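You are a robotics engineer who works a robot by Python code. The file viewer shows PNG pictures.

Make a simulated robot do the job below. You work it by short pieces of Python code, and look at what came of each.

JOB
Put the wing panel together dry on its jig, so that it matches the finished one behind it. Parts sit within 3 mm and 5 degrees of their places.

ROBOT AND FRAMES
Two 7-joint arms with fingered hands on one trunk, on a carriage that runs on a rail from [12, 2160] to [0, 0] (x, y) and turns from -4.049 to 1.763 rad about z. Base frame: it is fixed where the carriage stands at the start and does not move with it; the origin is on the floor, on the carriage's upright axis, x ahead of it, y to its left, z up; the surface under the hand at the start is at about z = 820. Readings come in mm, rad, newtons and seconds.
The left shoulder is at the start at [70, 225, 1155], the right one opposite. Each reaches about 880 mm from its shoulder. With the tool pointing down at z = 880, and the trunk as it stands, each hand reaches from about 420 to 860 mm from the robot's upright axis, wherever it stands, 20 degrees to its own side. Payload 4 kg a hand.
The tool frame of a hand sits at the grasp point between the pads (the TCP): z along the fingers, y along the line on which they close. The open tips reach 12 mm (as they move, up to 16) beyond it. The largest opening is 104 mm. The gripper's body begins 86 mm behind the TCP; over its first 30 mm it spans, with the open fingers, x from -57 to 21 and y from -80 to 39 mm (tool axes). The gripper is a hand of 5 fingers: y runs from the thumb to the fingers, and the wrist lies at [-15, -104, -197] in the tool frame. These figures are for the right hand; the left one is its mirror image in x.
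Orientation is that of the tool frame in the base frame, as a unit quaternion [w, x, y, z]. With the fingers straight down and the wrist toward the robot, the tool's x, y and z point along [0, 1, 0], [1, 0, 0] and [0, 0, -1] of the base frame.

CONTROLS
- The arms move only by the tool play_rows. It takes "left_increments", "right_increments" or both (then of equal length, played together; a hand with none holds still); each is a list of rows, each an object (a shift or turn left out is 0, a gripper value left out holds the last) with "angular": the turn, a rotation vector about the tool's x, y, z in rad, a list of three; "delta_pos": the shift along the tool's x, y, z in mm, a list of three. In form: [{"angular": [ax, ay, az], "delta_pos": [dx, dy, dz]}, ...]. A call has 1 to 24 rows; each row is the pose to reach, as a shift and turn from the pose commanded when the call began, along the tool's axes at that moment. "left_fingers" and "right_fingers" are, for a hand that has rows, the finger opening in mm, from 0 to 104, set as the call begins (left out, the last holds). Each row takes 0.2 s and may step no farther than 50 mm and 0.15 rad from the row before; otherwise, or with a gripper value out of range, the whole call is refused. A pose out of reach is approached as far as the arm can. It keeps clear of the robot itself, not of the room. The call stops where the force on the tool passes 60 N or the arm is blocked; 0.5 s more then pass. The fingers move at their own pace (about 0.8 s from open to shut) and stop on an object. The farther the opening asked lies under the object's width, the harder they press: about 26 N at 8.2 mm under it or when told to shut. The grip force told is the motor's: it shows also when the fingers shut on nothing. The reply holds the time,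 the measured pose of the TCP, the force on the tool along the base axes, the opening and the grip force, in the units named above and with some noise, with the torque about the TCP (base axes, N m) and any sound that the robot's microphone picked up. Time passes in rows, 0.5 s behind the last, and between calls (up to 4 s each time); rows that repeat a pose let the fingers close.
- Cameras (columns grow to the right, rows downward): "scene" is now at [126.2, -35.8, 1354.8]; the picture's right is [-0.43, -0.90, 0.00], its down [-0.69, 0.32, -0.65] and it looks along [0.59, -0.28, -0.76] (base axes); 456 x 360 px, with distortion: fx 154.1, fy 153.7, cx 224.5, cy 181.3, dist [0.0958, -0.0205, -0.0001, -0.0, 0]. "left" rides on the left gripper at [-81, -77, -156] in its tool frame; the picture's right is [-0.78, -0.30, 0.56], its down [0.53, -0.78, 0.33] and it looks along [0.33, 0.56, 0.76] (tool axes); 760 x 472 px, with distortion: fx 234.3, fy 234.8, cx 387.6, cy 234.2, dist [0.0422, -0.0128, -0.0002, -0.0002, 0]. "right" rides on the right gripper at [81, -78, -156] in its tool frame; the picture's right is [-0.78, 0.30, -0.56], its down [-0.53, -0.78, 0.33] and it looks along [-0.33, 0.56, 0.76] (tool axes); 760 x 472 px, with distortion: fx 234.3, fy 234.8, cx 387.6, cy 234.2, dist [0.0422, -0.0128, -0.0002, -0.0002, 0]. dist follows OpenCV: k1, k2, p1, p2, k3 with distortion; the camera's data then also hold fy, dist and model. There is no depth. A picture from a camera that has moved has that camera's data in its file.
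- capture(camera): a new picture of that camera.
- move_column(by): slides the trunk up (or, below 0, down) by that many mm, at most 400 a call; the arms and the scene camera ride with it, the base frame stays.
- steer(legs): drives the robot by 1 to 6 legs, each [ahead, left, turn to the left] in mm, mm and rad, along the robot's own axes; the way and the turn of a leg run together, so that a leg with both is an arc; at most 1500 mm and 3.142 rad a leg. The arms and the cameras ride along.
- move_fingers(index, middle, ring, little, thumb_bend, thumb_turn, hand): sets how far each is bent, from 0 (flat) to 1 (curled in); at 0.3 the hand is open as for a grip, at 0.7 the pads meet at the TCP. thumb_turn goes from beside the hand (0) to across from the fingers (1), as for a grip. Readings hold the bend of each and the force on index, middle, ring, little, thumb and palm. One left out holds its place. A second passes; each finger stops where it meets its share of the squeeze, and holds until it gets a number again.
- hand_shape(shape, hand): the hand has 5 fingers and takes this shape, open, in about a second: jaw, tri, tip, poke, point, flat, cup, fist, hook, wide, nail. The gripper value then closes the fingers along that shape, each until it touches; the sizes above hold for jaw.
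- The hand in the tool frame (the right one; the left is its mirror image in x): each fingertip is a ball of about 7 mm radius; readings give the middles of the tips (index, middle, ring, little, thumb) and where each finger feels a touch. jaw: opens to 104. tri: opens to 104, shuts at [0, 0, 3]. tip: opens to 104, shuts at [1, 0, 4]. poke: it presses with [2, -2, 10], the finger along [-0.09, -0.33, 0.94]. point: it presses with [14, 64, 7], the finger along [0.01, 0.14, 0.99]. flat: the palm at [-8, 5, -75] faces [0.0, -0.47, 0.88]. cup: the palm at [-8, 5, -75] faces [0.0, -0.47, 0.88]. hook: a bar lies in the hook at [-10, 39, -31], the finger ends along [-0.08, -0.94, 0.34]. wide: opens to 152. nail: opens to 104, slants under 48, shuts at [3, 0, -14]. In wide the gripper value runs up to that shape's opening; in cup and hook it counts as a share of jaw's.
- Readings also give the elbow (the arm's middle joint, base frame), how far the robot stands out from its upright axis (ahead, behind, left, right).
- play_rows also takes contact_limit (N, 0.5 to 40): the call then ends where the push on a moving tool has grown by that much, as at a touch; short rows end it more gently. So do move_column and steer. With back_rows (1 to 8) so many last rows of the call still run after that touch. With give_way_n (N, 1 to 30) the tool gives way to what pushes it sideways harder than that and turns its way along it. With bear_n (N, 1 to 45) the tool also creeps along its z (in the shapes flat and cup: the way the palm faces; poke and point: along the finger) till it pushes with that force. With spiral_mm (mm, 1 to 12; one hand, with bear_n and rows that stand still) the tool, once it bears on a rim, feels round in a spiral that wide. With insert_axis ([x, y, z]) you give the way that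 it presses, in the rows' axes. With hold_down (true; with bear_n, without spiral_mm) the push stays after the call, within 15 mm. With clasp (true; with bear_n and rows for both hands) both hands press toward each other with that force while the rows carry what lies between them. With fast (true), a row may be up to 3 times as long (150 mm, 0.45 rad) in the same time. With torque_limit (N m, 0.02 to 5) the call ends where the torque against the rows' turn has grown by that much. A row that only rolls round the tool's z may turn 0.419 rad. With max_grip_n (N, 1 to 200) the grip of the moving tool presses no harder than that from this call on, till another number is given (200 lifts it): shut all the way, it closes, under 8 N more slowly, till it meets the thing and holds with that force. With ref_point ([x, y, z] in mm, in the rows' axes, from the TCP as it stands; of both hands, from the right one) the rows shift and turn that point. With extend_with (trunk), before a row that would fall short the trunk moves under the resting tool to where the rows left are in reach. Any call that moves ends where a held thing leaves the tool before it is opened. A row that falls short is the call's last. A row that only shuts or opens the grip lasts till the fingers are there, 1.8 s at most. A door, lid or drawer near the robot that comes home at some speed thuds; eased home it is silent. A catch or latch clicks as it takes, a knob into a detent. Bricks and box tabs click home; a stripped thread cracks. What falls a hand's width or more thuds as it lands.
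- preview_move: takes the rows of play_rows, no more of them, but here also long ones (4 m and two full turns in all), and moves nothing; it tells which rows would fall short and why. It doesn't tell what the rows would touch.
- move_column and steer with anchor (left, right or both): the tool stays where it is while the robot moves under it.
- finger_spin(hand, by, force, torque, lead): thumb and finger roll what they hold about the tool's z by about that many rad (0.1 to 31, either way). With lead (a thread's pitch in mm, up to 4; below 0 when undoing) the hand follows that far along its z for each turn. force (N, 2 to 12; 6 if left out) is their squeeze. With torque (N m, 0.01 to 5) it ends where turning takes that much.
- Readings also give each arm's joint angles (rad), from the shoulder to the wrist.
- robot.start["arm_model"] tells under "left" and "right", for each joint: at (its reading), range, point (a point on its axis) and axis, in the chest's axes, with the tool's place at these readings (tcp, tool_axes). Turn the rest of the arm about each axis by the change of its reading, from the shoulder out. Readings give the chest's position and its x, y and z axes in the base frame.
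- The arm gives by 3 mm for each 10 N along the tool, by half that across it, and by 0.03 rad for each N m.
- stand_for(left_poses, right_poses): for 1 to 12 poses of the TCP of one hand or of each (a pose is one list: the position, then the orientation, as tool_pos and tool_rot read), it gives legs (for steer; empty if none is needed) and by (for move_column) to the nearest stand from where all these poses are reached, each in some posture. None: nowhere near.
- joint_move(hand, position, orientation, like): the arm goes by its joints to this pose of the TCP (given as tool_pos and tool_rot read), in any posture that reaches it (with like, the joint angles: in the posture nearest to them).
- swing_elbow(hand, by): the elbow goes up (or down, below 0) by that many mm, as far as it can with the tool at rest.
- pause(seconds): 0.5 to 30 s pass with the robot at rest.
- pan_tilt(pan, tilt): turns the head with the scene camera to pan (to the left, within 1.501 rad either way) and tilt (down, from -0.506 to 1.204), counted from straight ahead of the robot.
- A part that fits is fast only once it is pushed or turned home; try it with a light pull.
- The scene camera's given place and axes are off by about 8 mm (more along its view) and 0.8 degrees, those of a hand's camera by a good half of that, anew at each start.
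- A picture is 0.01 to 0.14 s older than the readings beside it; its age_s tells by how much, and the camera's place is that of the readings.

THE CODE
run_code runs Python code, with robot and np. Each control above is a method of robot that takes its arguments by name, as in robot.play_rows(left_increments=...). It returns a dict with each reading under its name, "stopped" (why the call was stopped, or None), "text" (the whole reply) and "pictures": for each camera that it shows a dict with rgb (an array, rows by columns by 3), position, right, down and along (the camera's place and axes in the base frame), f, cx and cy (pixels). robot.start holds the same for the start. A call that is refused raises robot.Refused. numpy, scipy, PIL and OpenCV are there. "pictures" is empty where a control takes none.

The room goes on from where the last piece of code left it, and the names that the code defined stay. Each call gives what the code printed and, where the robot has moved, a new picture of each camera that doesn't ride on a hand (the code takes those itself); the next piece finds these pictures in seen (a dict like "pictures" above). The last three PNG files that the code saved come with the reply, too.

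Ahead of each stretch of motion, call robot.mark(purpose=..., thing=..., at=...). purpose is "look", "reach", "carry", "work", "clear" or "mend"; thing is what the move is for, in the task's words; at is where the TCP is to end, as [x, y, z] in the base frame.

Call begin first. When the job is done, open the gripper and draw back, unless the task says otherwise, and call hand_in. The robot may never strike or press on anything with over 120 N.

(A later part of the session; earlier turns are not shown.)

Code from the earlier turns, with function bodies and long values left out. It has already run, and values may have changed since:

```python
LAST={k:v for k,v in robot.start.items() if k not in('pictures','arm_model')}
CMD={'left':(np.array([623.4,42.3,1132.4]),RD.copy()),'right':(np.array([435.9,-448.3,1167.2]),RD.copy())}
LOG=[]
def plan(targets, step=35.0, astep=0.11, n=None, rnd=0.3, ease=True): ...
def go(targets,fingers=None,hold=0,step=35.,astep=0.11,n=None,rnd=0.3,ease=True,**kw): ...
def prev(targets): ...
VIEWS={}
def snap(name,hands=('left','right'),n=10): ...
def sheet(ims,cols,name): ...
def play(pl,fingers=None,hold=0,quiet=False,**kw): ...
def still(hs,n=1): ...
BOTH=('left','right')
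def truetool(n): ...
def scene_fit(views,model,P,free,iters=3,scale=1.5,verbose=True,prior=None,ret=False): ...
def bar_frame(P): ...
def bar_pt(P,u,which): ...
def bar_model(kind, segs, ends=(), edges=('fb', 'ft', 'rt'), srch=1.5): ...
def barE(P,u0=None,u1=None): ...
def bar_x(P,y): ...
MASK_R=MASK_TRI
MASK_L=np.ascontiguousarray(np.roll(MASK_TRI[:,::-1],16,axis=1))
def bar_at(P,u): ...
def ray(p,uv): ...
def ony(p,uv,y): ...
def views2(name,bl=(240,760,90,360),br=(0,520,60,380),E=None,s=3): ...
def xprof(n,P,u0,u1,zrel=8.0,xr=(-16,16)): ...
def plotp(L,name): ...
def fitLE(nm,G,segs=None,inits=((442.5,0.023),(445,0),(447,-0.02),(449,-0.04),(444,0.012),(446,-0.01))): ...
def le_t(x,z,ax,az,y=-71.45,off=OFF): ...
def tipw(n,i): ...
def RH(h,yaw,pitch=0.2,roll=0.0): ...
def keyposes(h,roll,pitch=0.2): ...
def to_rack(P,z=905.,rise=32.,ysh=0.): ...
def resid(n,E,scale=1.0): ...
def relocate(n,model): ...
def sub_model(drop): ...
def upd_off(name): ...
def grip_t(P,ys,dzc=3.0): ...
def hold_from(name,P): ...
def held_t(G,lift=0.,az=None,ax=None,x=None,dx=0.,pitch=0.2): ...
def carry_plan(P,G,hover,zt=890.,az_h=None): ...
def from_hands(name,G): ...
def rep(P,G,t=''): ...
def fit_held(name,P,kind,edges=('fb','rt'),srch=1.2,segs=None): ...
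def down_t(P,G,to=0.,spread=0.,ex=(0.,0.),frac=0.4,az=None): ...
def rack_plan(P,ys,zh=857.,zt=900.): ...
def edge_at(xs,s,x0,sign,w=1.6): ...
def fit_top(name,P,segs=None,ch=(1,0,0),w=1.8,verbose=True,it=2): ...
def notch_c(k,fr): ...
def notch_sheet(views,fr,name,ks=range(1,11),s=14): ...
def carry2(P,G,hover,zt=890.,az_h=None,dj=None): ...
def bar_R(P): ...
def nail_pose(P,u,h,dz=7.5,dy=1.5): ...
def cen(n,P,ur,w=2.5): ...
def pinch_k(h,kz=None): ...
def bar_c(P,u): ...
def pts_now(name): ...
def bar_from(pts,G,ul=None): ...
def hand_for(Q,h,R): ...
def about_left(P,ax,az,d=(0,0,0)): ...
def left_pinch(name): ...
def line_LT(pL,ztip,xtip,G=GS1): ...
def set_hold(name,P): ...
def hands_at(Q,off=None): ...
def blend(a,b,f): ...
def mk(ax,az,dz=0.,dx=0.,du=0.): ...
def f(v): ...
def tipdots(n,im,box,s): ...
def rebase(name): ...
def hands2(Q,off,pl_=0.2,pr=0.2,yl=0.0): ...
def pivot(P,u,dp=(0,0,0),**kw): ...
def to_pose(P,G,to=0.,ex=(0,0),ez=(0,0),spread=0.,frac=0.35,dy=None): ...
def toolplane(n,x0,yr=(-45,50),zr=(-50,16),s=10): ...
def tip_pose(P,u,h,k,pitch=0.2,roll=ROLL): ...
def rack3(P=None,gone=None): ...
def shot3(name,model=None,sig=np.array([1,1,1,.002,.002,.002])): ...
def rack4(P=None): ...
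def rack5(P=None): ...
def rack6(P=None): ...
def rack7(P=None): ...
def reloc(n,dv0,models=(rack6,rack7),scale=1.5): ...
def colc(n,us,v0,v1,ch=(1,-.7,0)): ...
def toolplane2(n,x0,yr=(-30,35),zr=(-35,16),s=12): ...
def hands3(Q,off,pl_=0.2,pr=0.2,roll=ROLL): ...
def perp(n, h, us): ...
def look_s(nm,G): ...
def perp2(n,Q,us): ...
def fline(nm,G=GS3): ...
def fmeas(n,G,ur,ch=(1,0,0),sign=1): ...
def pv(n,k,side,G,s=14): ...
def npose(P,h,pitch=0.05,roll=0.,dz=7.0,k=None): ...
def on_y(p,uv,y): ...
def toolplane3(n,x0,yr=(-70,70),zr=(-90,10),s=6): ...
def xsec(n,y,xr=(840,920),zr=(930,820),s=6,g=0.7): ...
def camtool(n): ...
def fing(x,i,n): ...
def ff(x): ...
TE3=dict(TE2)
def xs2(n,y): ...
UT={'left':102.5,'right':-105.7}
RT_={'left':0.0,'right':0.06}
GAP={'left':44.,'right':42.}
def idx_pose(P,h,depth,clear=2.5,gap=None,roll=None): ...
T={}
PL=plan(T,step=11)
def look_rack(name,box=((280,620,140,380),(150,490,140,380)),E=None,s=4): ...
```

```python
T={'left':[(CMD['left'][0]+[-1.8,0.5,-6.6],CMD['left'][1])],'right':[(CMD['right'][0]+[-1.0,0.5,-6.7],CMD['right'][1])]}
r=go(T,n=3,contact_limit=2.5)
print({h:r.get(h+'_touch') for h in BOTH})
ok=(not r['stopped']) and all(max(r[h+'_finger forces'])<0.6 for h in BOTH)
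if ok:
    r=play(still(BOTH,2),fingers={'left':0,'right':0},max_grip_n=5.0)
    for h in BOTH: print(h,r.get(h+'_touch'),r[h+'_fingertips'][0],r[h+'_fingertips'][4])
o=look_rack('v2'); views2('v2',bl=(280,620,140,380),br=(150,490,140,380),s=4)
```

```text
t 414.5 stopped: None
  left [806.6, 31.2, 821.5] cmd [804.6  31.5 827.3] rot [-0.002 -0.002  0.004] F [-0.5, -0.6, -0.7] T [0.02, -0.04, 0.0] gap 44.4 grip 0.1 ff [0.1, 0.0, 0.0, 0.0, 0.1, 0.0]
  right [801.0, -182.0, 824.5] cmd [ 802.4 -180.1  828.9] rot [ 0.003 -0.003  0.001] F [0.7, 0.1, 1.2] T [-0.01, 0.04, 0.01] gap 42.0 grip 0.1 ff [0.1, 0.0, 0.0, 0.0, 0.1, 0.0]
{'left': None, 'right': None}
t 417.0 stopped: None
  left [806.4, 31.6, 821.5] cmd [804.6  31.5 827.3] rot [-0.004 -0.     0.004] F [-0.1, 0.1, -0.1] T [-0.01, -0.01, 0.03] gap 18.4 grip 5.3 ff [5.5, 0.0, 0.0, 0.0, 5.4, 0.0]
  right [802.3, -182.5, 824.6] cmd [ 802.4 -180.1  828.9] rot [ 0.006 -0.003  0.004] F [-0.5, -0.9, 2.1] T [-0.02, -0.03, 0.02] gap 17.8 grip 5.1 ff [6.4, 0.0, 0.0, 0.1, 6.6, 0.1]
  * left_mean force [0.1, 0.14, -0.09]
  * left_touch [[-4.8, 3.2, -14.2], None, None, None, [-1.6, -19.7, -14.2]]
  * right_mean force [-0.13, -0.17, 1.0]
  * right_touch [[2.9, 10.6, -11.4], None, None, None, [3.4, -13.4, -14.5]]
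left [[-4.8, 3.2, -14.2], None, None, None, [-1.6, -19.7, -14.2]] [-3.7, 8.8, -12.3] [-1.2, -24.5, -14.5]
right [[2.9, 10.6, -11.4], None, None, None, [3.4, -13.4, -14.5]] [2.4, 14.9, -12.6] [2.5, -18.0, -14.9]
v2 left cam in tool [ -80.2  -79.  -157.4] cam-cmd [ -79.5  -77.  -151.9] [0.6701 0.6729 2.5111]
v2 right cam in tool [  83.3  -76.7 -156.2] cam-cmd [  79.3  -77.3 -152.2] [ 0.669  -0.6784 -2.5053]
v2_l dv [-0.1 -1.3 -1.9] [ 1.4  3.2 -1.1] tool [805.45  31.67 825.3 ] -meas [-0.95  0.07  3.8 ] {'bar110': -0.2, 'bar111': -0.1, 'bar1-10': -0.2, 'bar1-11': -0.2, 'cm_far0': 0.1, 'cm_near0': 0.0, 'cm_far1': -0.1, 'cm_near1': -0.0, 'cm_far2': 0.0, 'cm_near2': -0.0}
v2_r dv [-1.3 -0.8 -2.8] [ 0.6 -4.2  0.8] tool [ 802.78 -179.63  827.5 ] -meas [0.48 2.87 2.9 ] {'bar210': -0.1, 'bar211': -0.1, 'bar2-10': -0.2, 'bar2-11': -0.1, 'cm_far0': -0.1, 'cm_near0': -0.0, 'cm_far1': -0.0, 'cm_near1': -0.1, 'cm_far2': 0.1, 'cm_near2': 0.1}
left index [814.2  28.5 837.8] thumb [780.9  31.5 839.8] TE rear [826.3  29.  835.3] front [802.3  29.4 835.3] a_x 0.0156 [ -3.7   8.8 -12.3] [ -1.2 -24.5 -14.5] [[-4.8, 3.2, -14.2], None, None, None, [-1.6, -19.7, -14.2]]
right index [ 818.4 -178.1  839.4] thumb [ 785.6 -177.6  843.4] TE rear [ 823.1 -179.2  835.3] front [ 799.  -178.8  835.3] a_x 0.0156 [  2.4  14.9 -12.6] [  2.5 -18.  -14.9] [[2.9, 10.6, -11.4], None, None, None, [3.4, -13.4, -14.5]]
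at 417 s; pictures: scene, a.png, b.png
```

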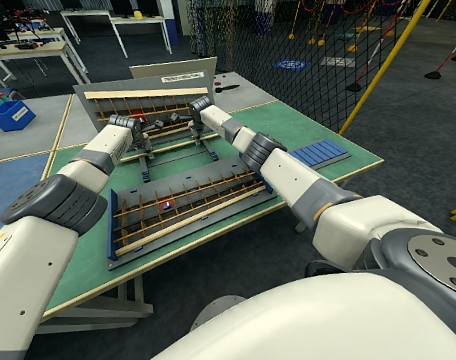

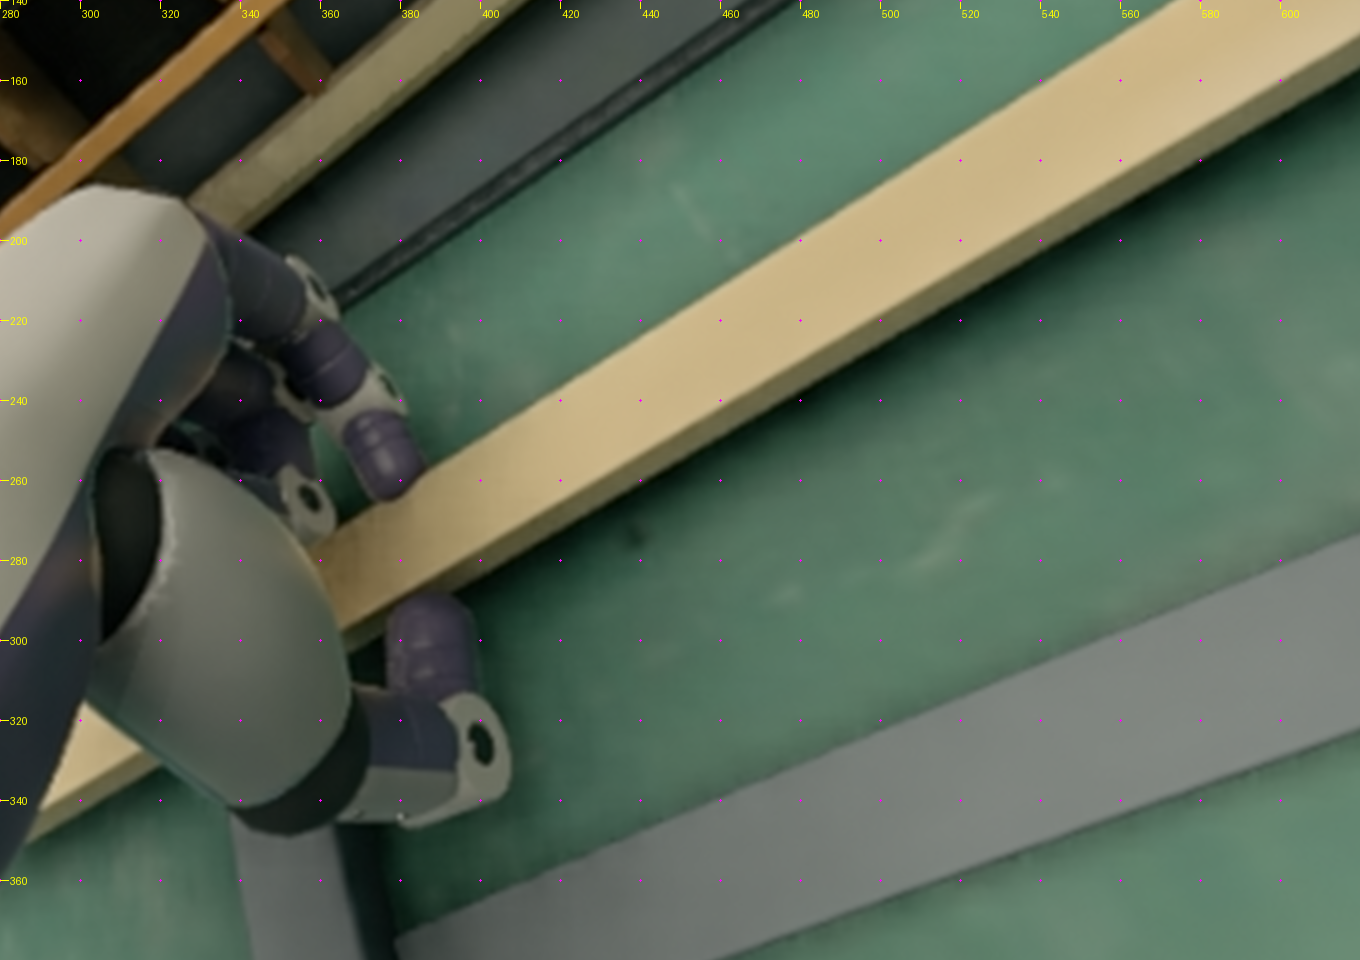

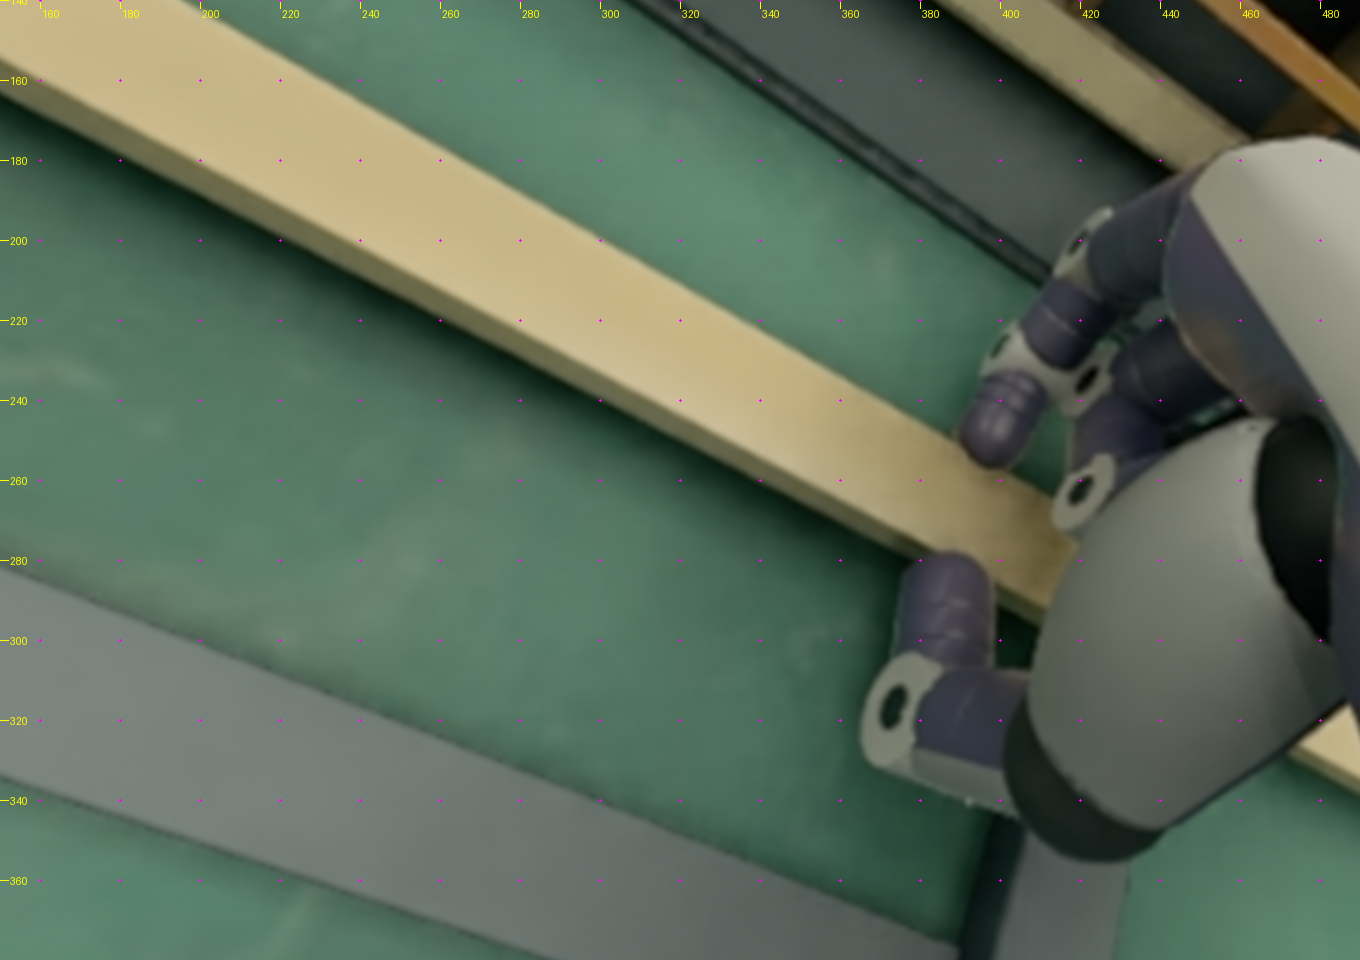

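```python
def te_from_touch(name,true=True):
    pts={}
    for h in BOTH:
        t,R=truetool(name+'_'+h[0]) if true else VIEWS[name+'_'+h[0]]['tool']; tc=LAST[h+'_touch']; pts[h]=t+R@((np.array(tc[0])+np.array(tc[4]))/2)
    return pts
for s in 'lr': VIEWS['v2_'+s]['dv']=np.zeros(6)
pts=te_from_touch('v2'); print(pts)
d=pts['left']-pts['right']; TE4=dict(TE3,a_x=d[0]/d[1]); TE4['x']=pts['left'][0]+TE4['a_x']*(TE4['y']-pts['left'][1])
sg={'v2_l':[(-60,0),(0,45),(45,88)],'v2_r':[(-92,-50),(-50,-10),(-10,50)]}
for n in sg:
    Q=dict(TE4); scene_fit([n],bar_model('te',{n:sg[n]},edges=('fb','rt'),srch=2.5),Q,['x','a_x','W'])
scene_fit(list(sg),bar_model('te',sg,edges=('fb','rt'),srch=2.5),TE4,['x','a_x'],verbose=2)
views2('v2',bl=(160,620,140,440),br=(150,610,140,440),s=4,E=barE(TE4))
```

```text
{'left': array([797.20828939,  29.84258531, 837.40484128]), 'right': array([ 803.19039822, -178.72750904,  838.36820215])}
{'x': (799.68, 0.03), 'a_x': (-0.0192, 0.0008), 'W': (23.09, 0.06)}
{'x': (800.84, 0.03), 'a_x': (-0.0198, 0.0007), 'W': (23.24, 0.06)}
{'x': (800.32, 0.04), 'a_x': (-0.0223, 0.0008)}
   v2_lfb0 v2_l:-0.44
   v2_lrt0 v2_l:1.68
   v2_lfb1 v2_l:-0.19
   v2_lrt1 v2_l:1.25
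   v2_lfb2 v2_l:0.02
   v2_lrt2 v2_l:1.04
   v2_rfb0 v2_r:1.04
   v2_rrt0 v2_r:0.06
   v2_rfb1 v2_r:1.28
   v2_rrt1 v2_r:-0.08
   v2_rfb2 v2_r:1.65
   v2_rrt2 v2_r:-0.29
at 417 s; pictures: a.png, b.png
```

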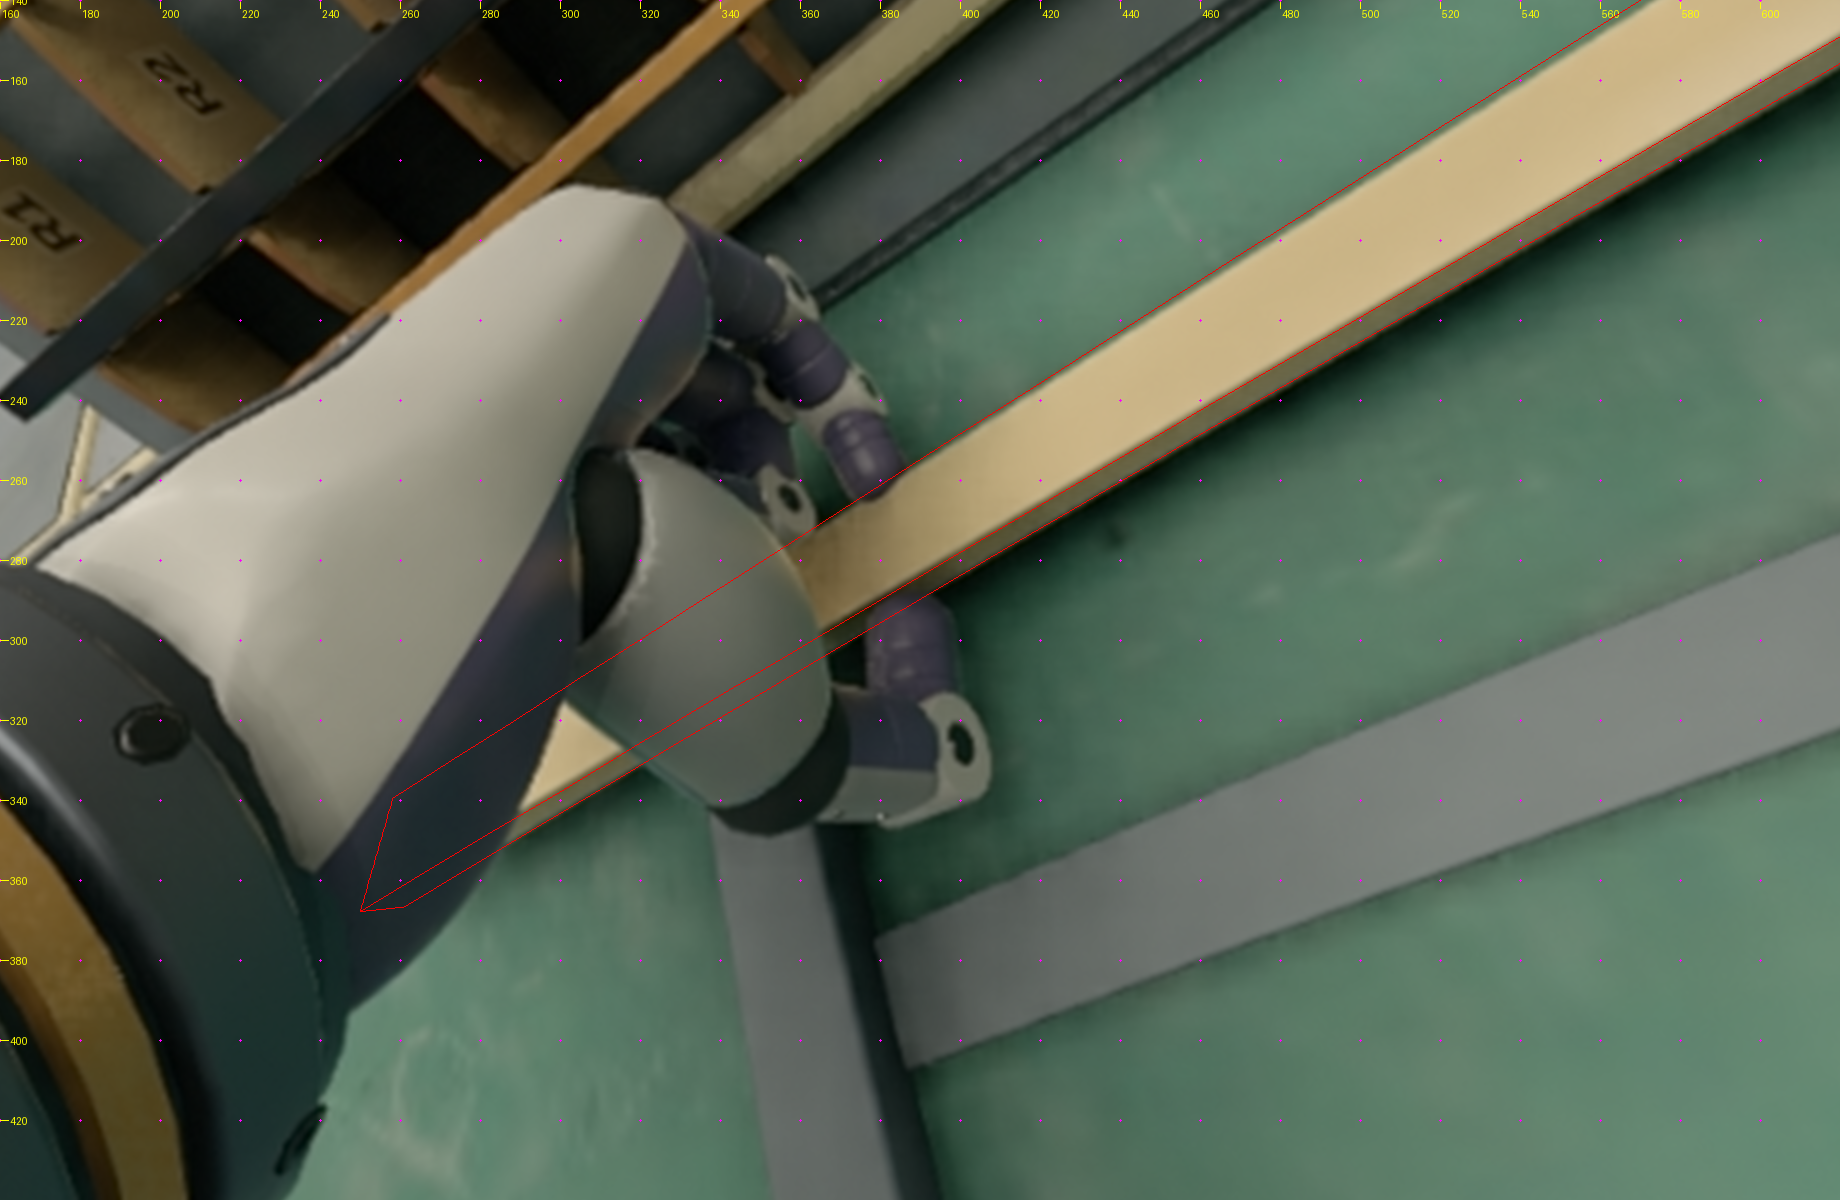

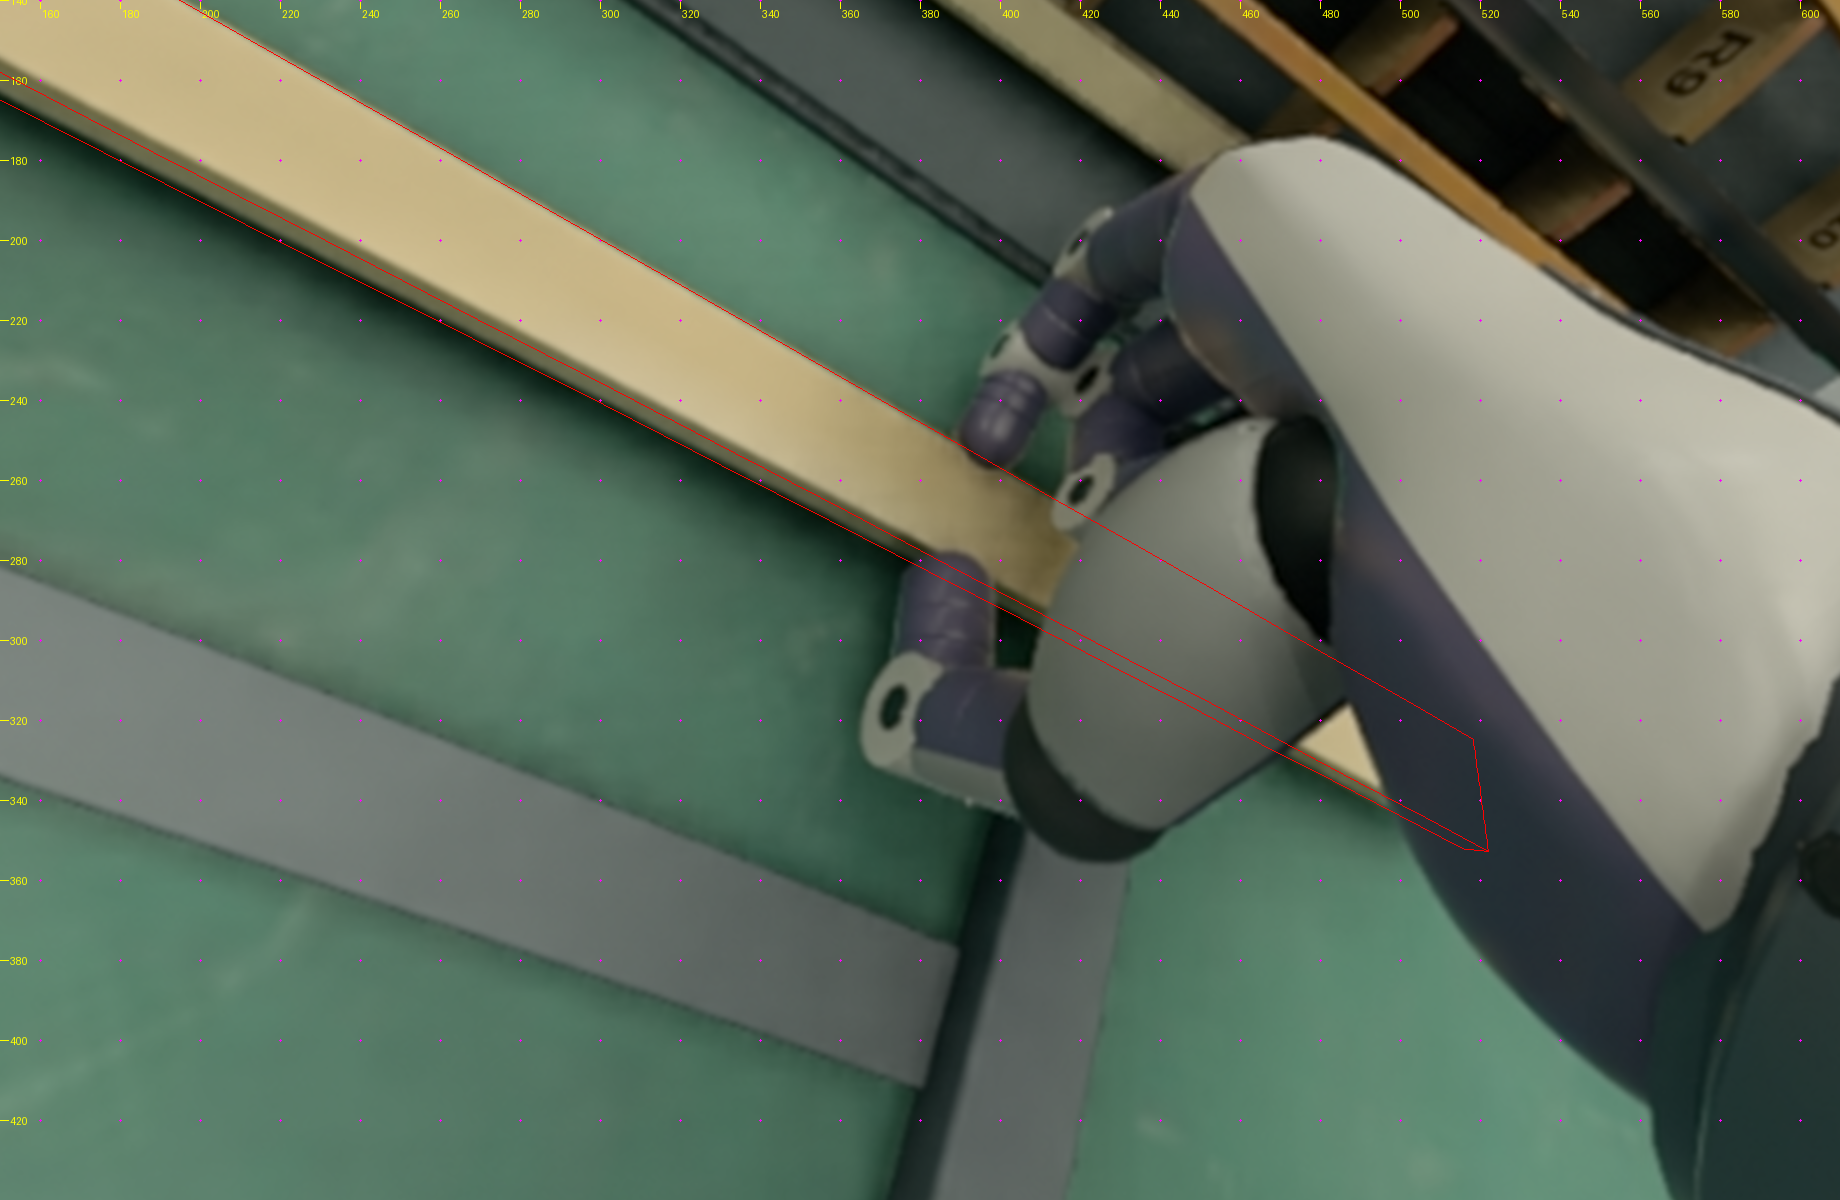

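```python
TE4.update(x=800.3,a_x=-0.020,W=23.5)
robot.mark(purpose='mend',thing='trailing edge',at=[798,31,826])
RT_={'left':0.0,'right':0.04}
T={}
for h,dz in zip(BOTH,(5.0,2.6)):
    p,R=CMD[h]; tc=LAST[h+'_touch']; k=(np.array(tc[0])+np.array(tc[4]))/2; c=p+R@k
    R2=RH(h,-TE4['a_x'],0.05,RT_[h]); k2=np.array([k[0],-0.8,k[2]+dz]); T[h]=[(c-R2@k2,R2)]; print(h,(T[h][0][0]-p).round(2))
PL=plan(T,n=3); PL={h:[CMD[h]]+PL[h] for h in BOTH}
r=play(PL,fingers={'left':32,'right':30})
print({h:(r.get(h+'_touch'),r[h+'_fingertips'][0],r[h+'_fingertips'][4]) for h in BOTH})
snap('v3',BOTH); VIEWS['v3_r']['free']=MASK_R; VIEWS['v3_l']['free']=MASK_L
sg={'v3_l':[(-60,0),(0,45),(45,88)],'v3_r':[(-92,-50),(-50,-10),(-10,50)]}
for h in BOTH:
    n='v3_'+h[0]; Q=dict(TE4); scene_fit([n],bar_model('te',{n:sg[n]},edges=('fb','rt'),srch=2.5),Q,['x','a_x','W'])
    t,R=truetool(n); print(h,t.round(1),'TE centre in tool',(R.T@(bar_at(Q,UT[h])-t)).round(1))
views2('v3',bl=(280,620,140,380),br=(150,490,140,380),s=4)
```

```text
left [-7.54  0.39  4.99]
right [-0.14 -0.11  2.63]
t 419.2 stopped: None
  left [797.9, 32.4, 826.6] cmd [797.1  31.9 832.3] rot [-0.001 -0.005  0.003] F [-0.2, 0.4, 0.4] T [-0.02, 0.02, 0.02] gap 32.9 grip 0.0 ff [0.1, 0.0, 0.0, 0.0, 0.1, 0.1]
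  right [802.6, -181.7, 825.7] cmd [ 802.3 -180.2  831.6] rot [ 0.001 -0.001 -0.003] F [0.5, 1.6, 0.4] T [-0.04, -0.02, 0.03] gap 30.3 grip 0.0 ff [0.0, 0.0, 0.0, 0.0, 0.0, 0.0]
{'left': (None, [-1.9, 23.4, -14.2], [-1.7, -24.0, -14.8]), 'right': (None, [2.2, 22.0, -13.4], [2.4, -22.9, -14.9])}
v3 left cam in tool [ -81.8  -78.2 -155.7] cam-cmd [ -81.1  -78.  -149.7] [0.6737 0.6764 2.51  ]
v3 right cam in tool [  79.9  -79.1 -157.4] cam-cmd [  78.1  -78.5 -151.7] [ 0.6721 -0.6748 -2.5106]
{'x': (801.2, 0.03), 'a_x': (-0.0066, 0.0008), 'W': (23.56, 0.07)}
left [797.5  31.3 826.4] TE centre in tool [-2.6  3.  -8.8]
{'x': (801.34, 0.03), 'a_x': (-0.0062, 0.0008), 'W': (23.88, 0.06)}
right [ 801.9 -183.   827.2] TE centre in tool [ 4.5 -0.2 -7.9]
at 419 s; pictures: scene, a.png, b.png
```

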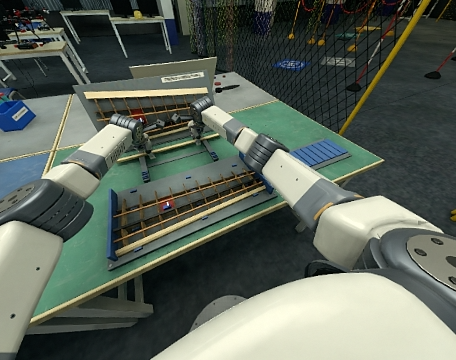

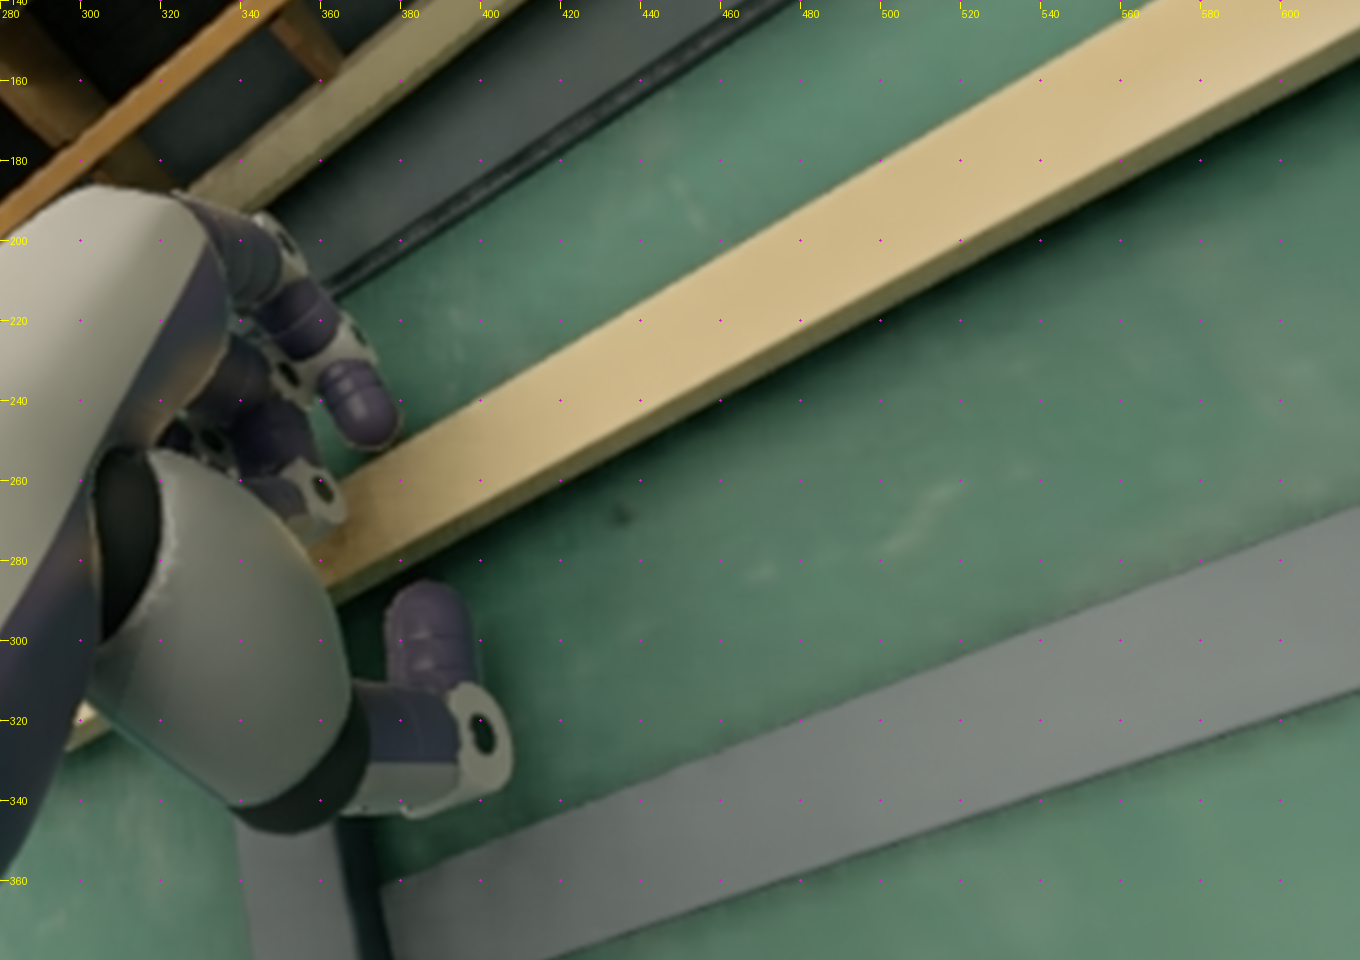

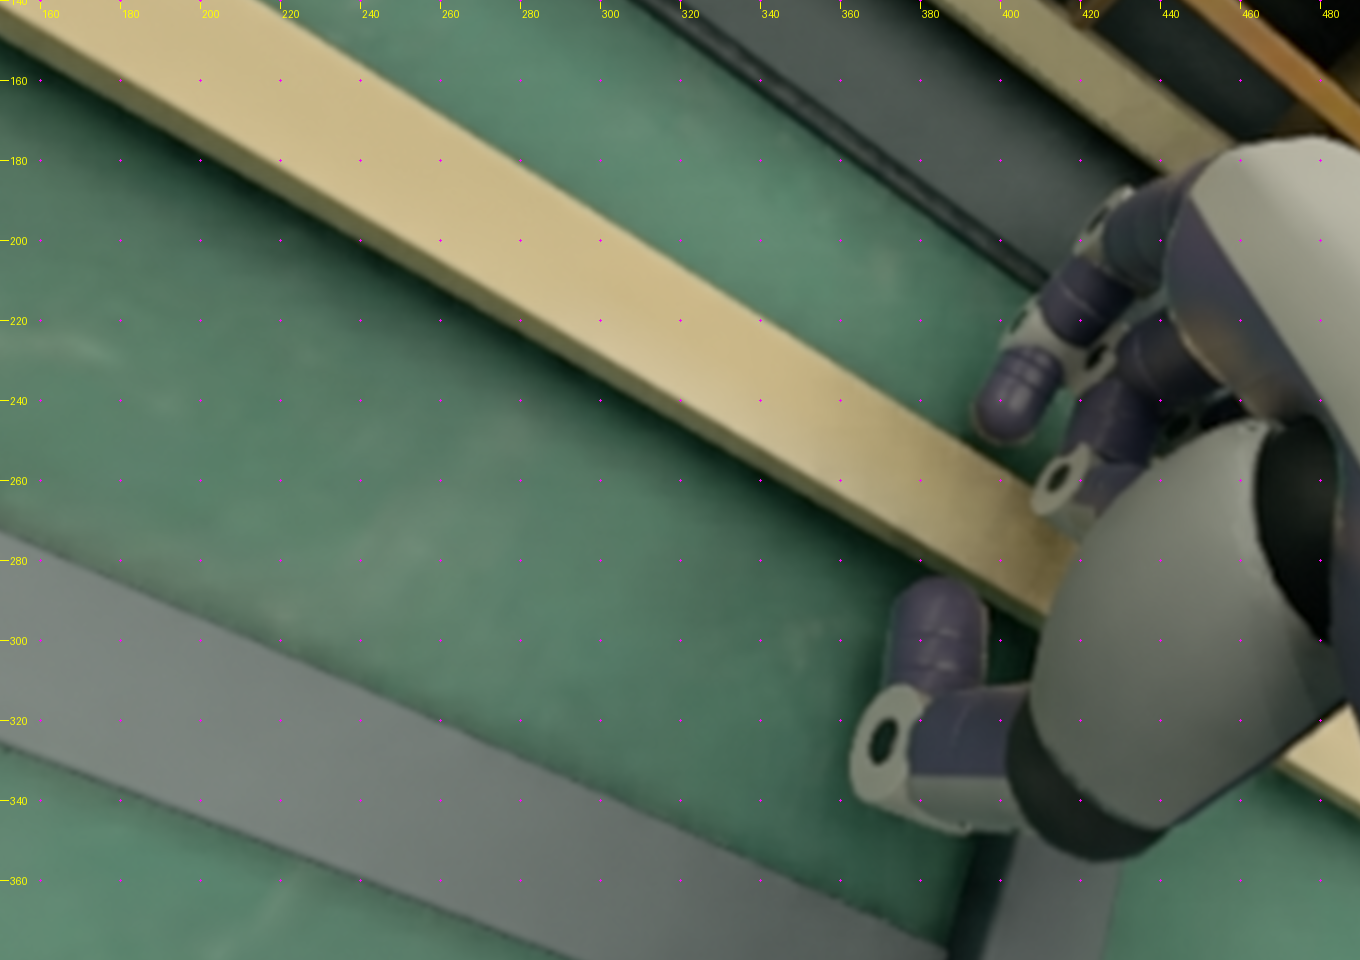

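```python
robot.mark(purpose='reach',thing='trailing edge',at=[798,31,826])
T={'left':[(CMD['left'][0]+[1.5,0,0],CMD['left'][1])],'right':[CMD['right']]}
r=go(T,n=2,fingers={'left':0,'right':0},max_grip_n=5.0)
def tinfo(r=None):
    r=r or LOG[-1]
    for h in BOTH: print(' ',h,'touch',[x for x in (r.get(h+'_touch') or []) if x],'tips',r[h+'_fingertips'][0],r[h+'_fingertips'][4],'meanF',r.get(h+'_mean force'))
tinfo()
snap('v4',BOTH); VIEWS['v4_r']['free']=MASK_R; VIEWS['v4_l']['free']=MASK_L
sg={'v4_l':[(-60,0),(0,45),(45,88)],'v4_r':[(-92,-50),(-50,-10),(-10,50)]}
TE4.update(x=801.3,a_x=-0.0064,W=23.7)
for h in BOTH:
    n='v4_'+h[0]; Q=dict(TE4); scene_fit([n],bar_model('te',{n:sg[n]},edges=('fb','rt'),srch=3.5),Q,['x','a_x','W'])
    t,R=truetool(n); print(h,t.round(1),'TE centre in tool',(R.T@(bar_at(Q,UT[h])-t)).round(1))
views2('v4',bl=(280,620,140,380),br=(150,490,140,380),s=4)
```

```text
t 420.8 stopped: None
  left [799.7, 29.6, 827.1] cmd [798.6  31.9 832.3] rot [-0.005 -0.004  0.001] F [-1.3, 2.1, 2.0] T [0.01, -0.04, -0.06] gap 18.2 grip 4.4 ff [5.8, 0.0, 0.0, 0.0, 6.8, 0.0]
  right [801.8, -181.3, 827.8] cmd [ 802.3 -180.2  831.6] rot [ 0.004 -0.004 -0.001] F [-1.5, -2.2, 1.9] T [0.01, -0.02, 0.03] gap 18.7 grip 4.8 ff [5.1, 0.0, 0.0, 0.0, 5.8, 0.0]
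  * left_touch [[2.4, 11.3, -8.1], None, None, None, [-2.7, -13.0, -13.1]]
  * right_touch [[-1.0, 11.7, -7.9], None, None, None, [1.5, -11.2, -11.6]]
  left touch [[2.4, 11.3, -8.1], [-2.7, -13.0, -13.1]] tips [-3.8, 15.3, -13.1] [-2.1, -18.2, -14.4] meanF None
  right touch [[-1.0, 11.7, -7.9], [1.5, -11.2, -11.6]] tips [2.4, 17.0, -13.4] [2.9, -18.1, -15.3] meanF None
v4 left cam in tool [ -80.2  -78.2 -155.3] cam-cmd [ -81.6  -77.6 -150.1] [0.6713 0.6758 2.5091]
v4 right cam in tool [  80.1  -77.1 -155.7] cam-cmd [  78.2  -78.  -152. ] [ 0.6709 -0.677  -2.5113]
{'x': (801.65, 0.04), 'a_x': (-0.0179, 0.0009), 'W': (18.21, 0.07)}
left [799.4  30.5 826.6] TE centre in tool [-1.8  0.4 -8.6]
{'x': (799.98, 0.03), 'a_x': (-0.0186, 0.0008), 'W': (23.06, 0.06)}
right [ 802.6 -182.7  827.5] TE centre in tool [ 4.2 -0.9 -7.6]
at 421 s; pictures: scene, a.png, b.png
```

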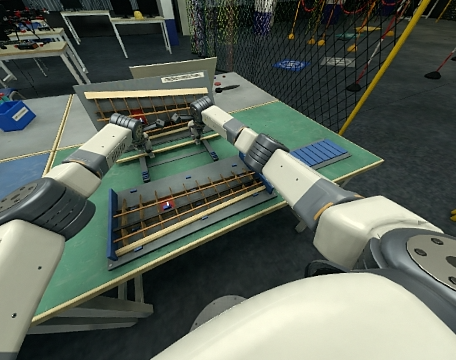

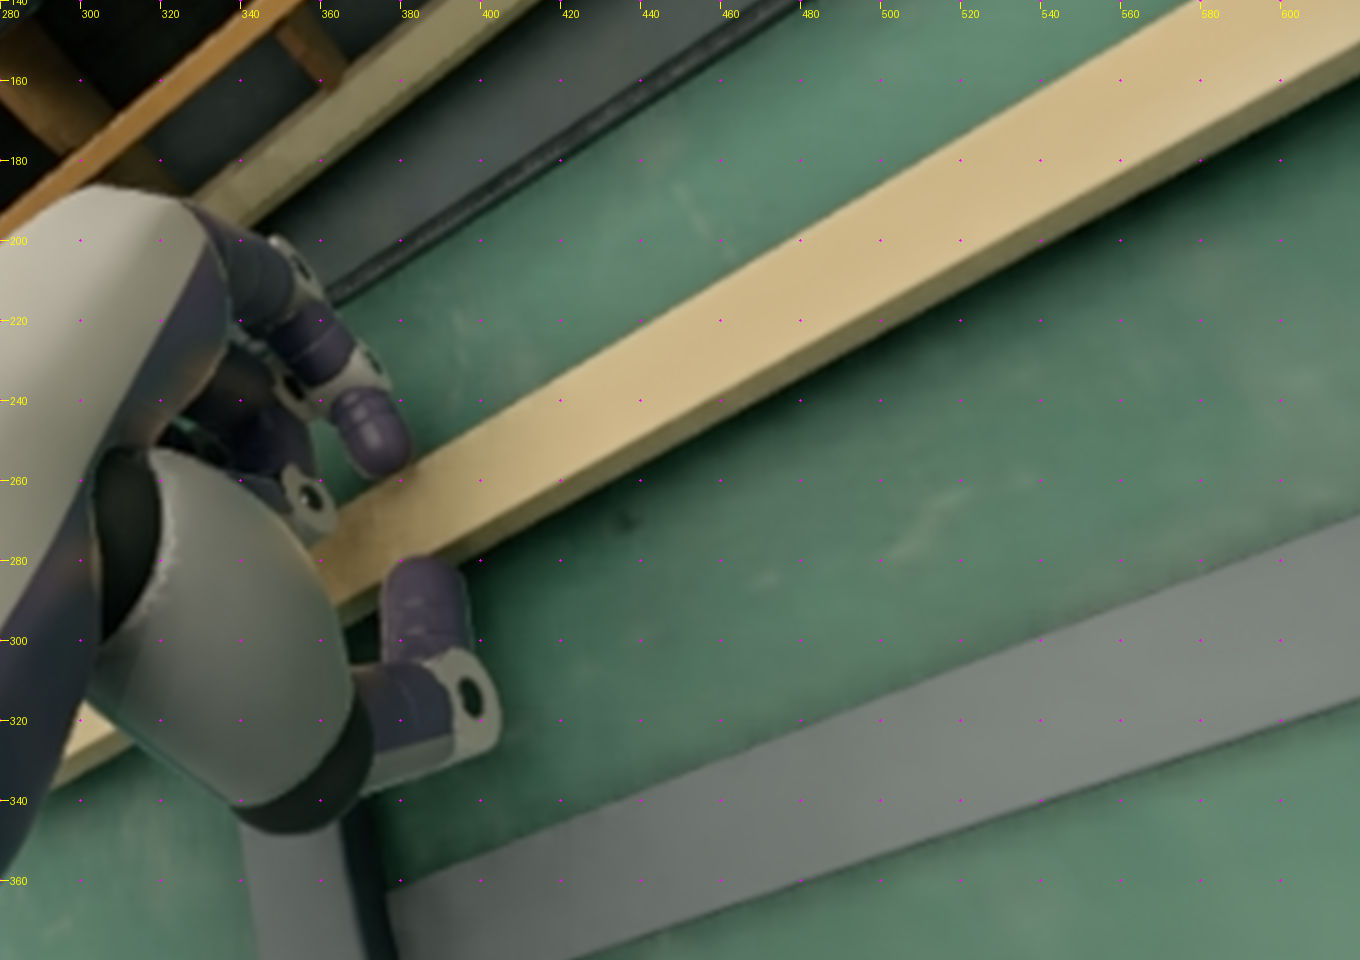

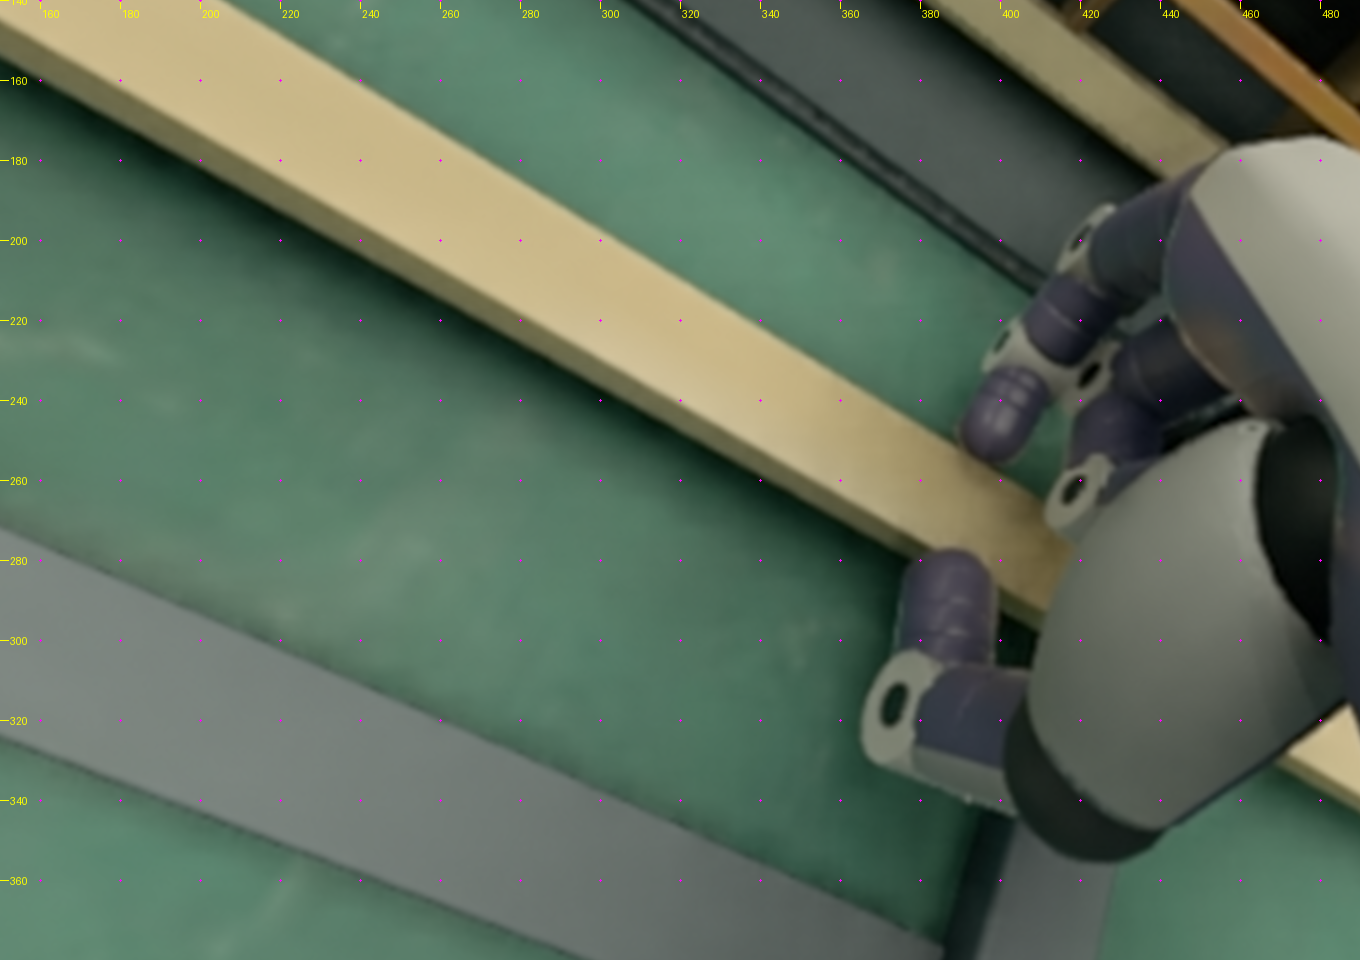

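```python
robot.mark(purpose='mend',thing='trailing edge',at=[799,31,824])
T={'left':[(CMD['left'][0]+[0,0,-2.4],CMD['left'][1])],'right':[(CMD['right'][0]+[0,0,-2.8],CMD['right'][1])]}
r=go(T,n=2,fingers={'left':24,'right':24}); tinfo()
r=play(still(BOTH,2),fingers={'left':0,'right':0},max_grip_n=5.0); tinfo()
snap('v5',BOTH); VIEWS['v5_r']['free']=MASK_R; VIEWS['v5_l']['free']=MASK_L
sg={'v5_l':[(-60,0),(0,45),(45,88)],'v5_r':[(-92,-50),(-50,-10),(-10,50)]}
TE4.update(x=799.5,a_x=-0.018,W=23.3)
for h in BOTH:
    n='v5_'+h[0]; Q=dict(TE4); scene_fit([n],bar_model('te',{n:sg[n]},edges=('fb','rt'),srch=2.0),Q,['x','a_x','W'])
    t,R=truetool(n); print(h,t.round(1),'TE centre in tool',(R.T@(bar_at(Q,UT[h])-t)).round(1))
views2('v5',bl=(280,620,140,380),br=(150,490,140,380),s=4)
```

```text
t 421.7 stopped: None
  left [799.0, 31.7, 824.5] cmd [798.6  31.9 829.9] rot [-0.004 -0.002  0.001] F [-0.8, 0.0, 0.3] T [-0.03, -0.01, 0.02] gap 24.0 grip 0.1 ff [0.0, 0.0, 0.1, 0.0, 0.1, 0.0]
  right [801.4, -183.1, 823.7] cmd [ 802.3 -180.2  828.8] rot [ 0.003 -0.002 -0.001] F [-0.6, 0.2, 0.2] T [0.01, -0.01, -0.05] gap 23.3 grip 0.2 ff [0.0, 0.0, 0.1, 0.0, 0.1, 0.0]
  left touch [] tips [-3.2, 18.6, -13.2] [-2.3, -20.8, -15.0] meanF None
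  right touch [] tips [3.5, 19.3, -13.7] [2.7, -19.5, -15.3] meanF None
t 423.1 stopped: None
  left [800.6, 30.9, 825.6] cmd [798.6  31.9 829.9] rot [-0.005 -0.004  0.001] F [-0.6, -0.8, 2.4] T [-0.02, -0.02, -0.02] gap 18.7 grip 4.8 ff [5.9, 0.0, 0.0, 0.0, 4.8, 0.1]
  right [801.2, -181.8, 824.0] cmd [ 802.3 -180.2  828.8] rot [ 0.004 -0.004 -0.004] F [-0.3, 0.9, 1.1] T [-0.01, 0.02, -0.01] gap 19.5 grip 4.5 ff [3.9, 0.0, 0.1, 0.0, 4.2, 0.0]
  * left_mean force [0.16, 0.0, 1.1]
  * left_touch [[-2.2, 12.6, -10.1], None, None, None, [-3.1, -11.0, -14.9]]
  * right_mean force [0.15, -0.14, 0.21]
  * right_touch [[3.3, 11.9, -12.1], None, None, None, [1.7, -10.8, -14.7]]
  left touch [[-2.2, 12.6, -10.1], [-3.1, -11.0, -14.9]] tips [-3.2, 16.2, -14.1] [-2.9, -18.4, -14.7] meanF [0.16, 0.0, 1.1]
  right touch [[3.3, 11.9, -12.1], [1.7, -10.8, -14.7]] tips [3.1, 16.0, -14.4] [2.0, -17.4, -15.4] meanF [0.15, -0.14, 0.21]
v5 left cam in tool [ -80.2  -78.4 -155.3] cam-cmd [ -80.3  -76.9 -151.1] [0.6699 0.6774 2.5084]
v5 right cam in tool [  83.5  -76.2 -155. ] cam-cmd [  81.2  -77.4 -150.3] [ 0.6733 -0.6754 -2.5099]
{'x': (801.03, 0.03), 'a_x': (-0.0172, 0.0008), 'W': (22.94, 0.06)}
left [800.3  31.6 825.1] TE centre in tool [ -2.9  -1.  -10.1]
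{'x': (800.5, 0.03), 'a_x': (-0.0194, 0.0008), 'W': (23.04, 0.06)}
right [ 803.  -180.   823.3] TE centre in tool [  1.6  -0.8 -12. ]
at 423 s; pictures: scene, a.png, b.png
```

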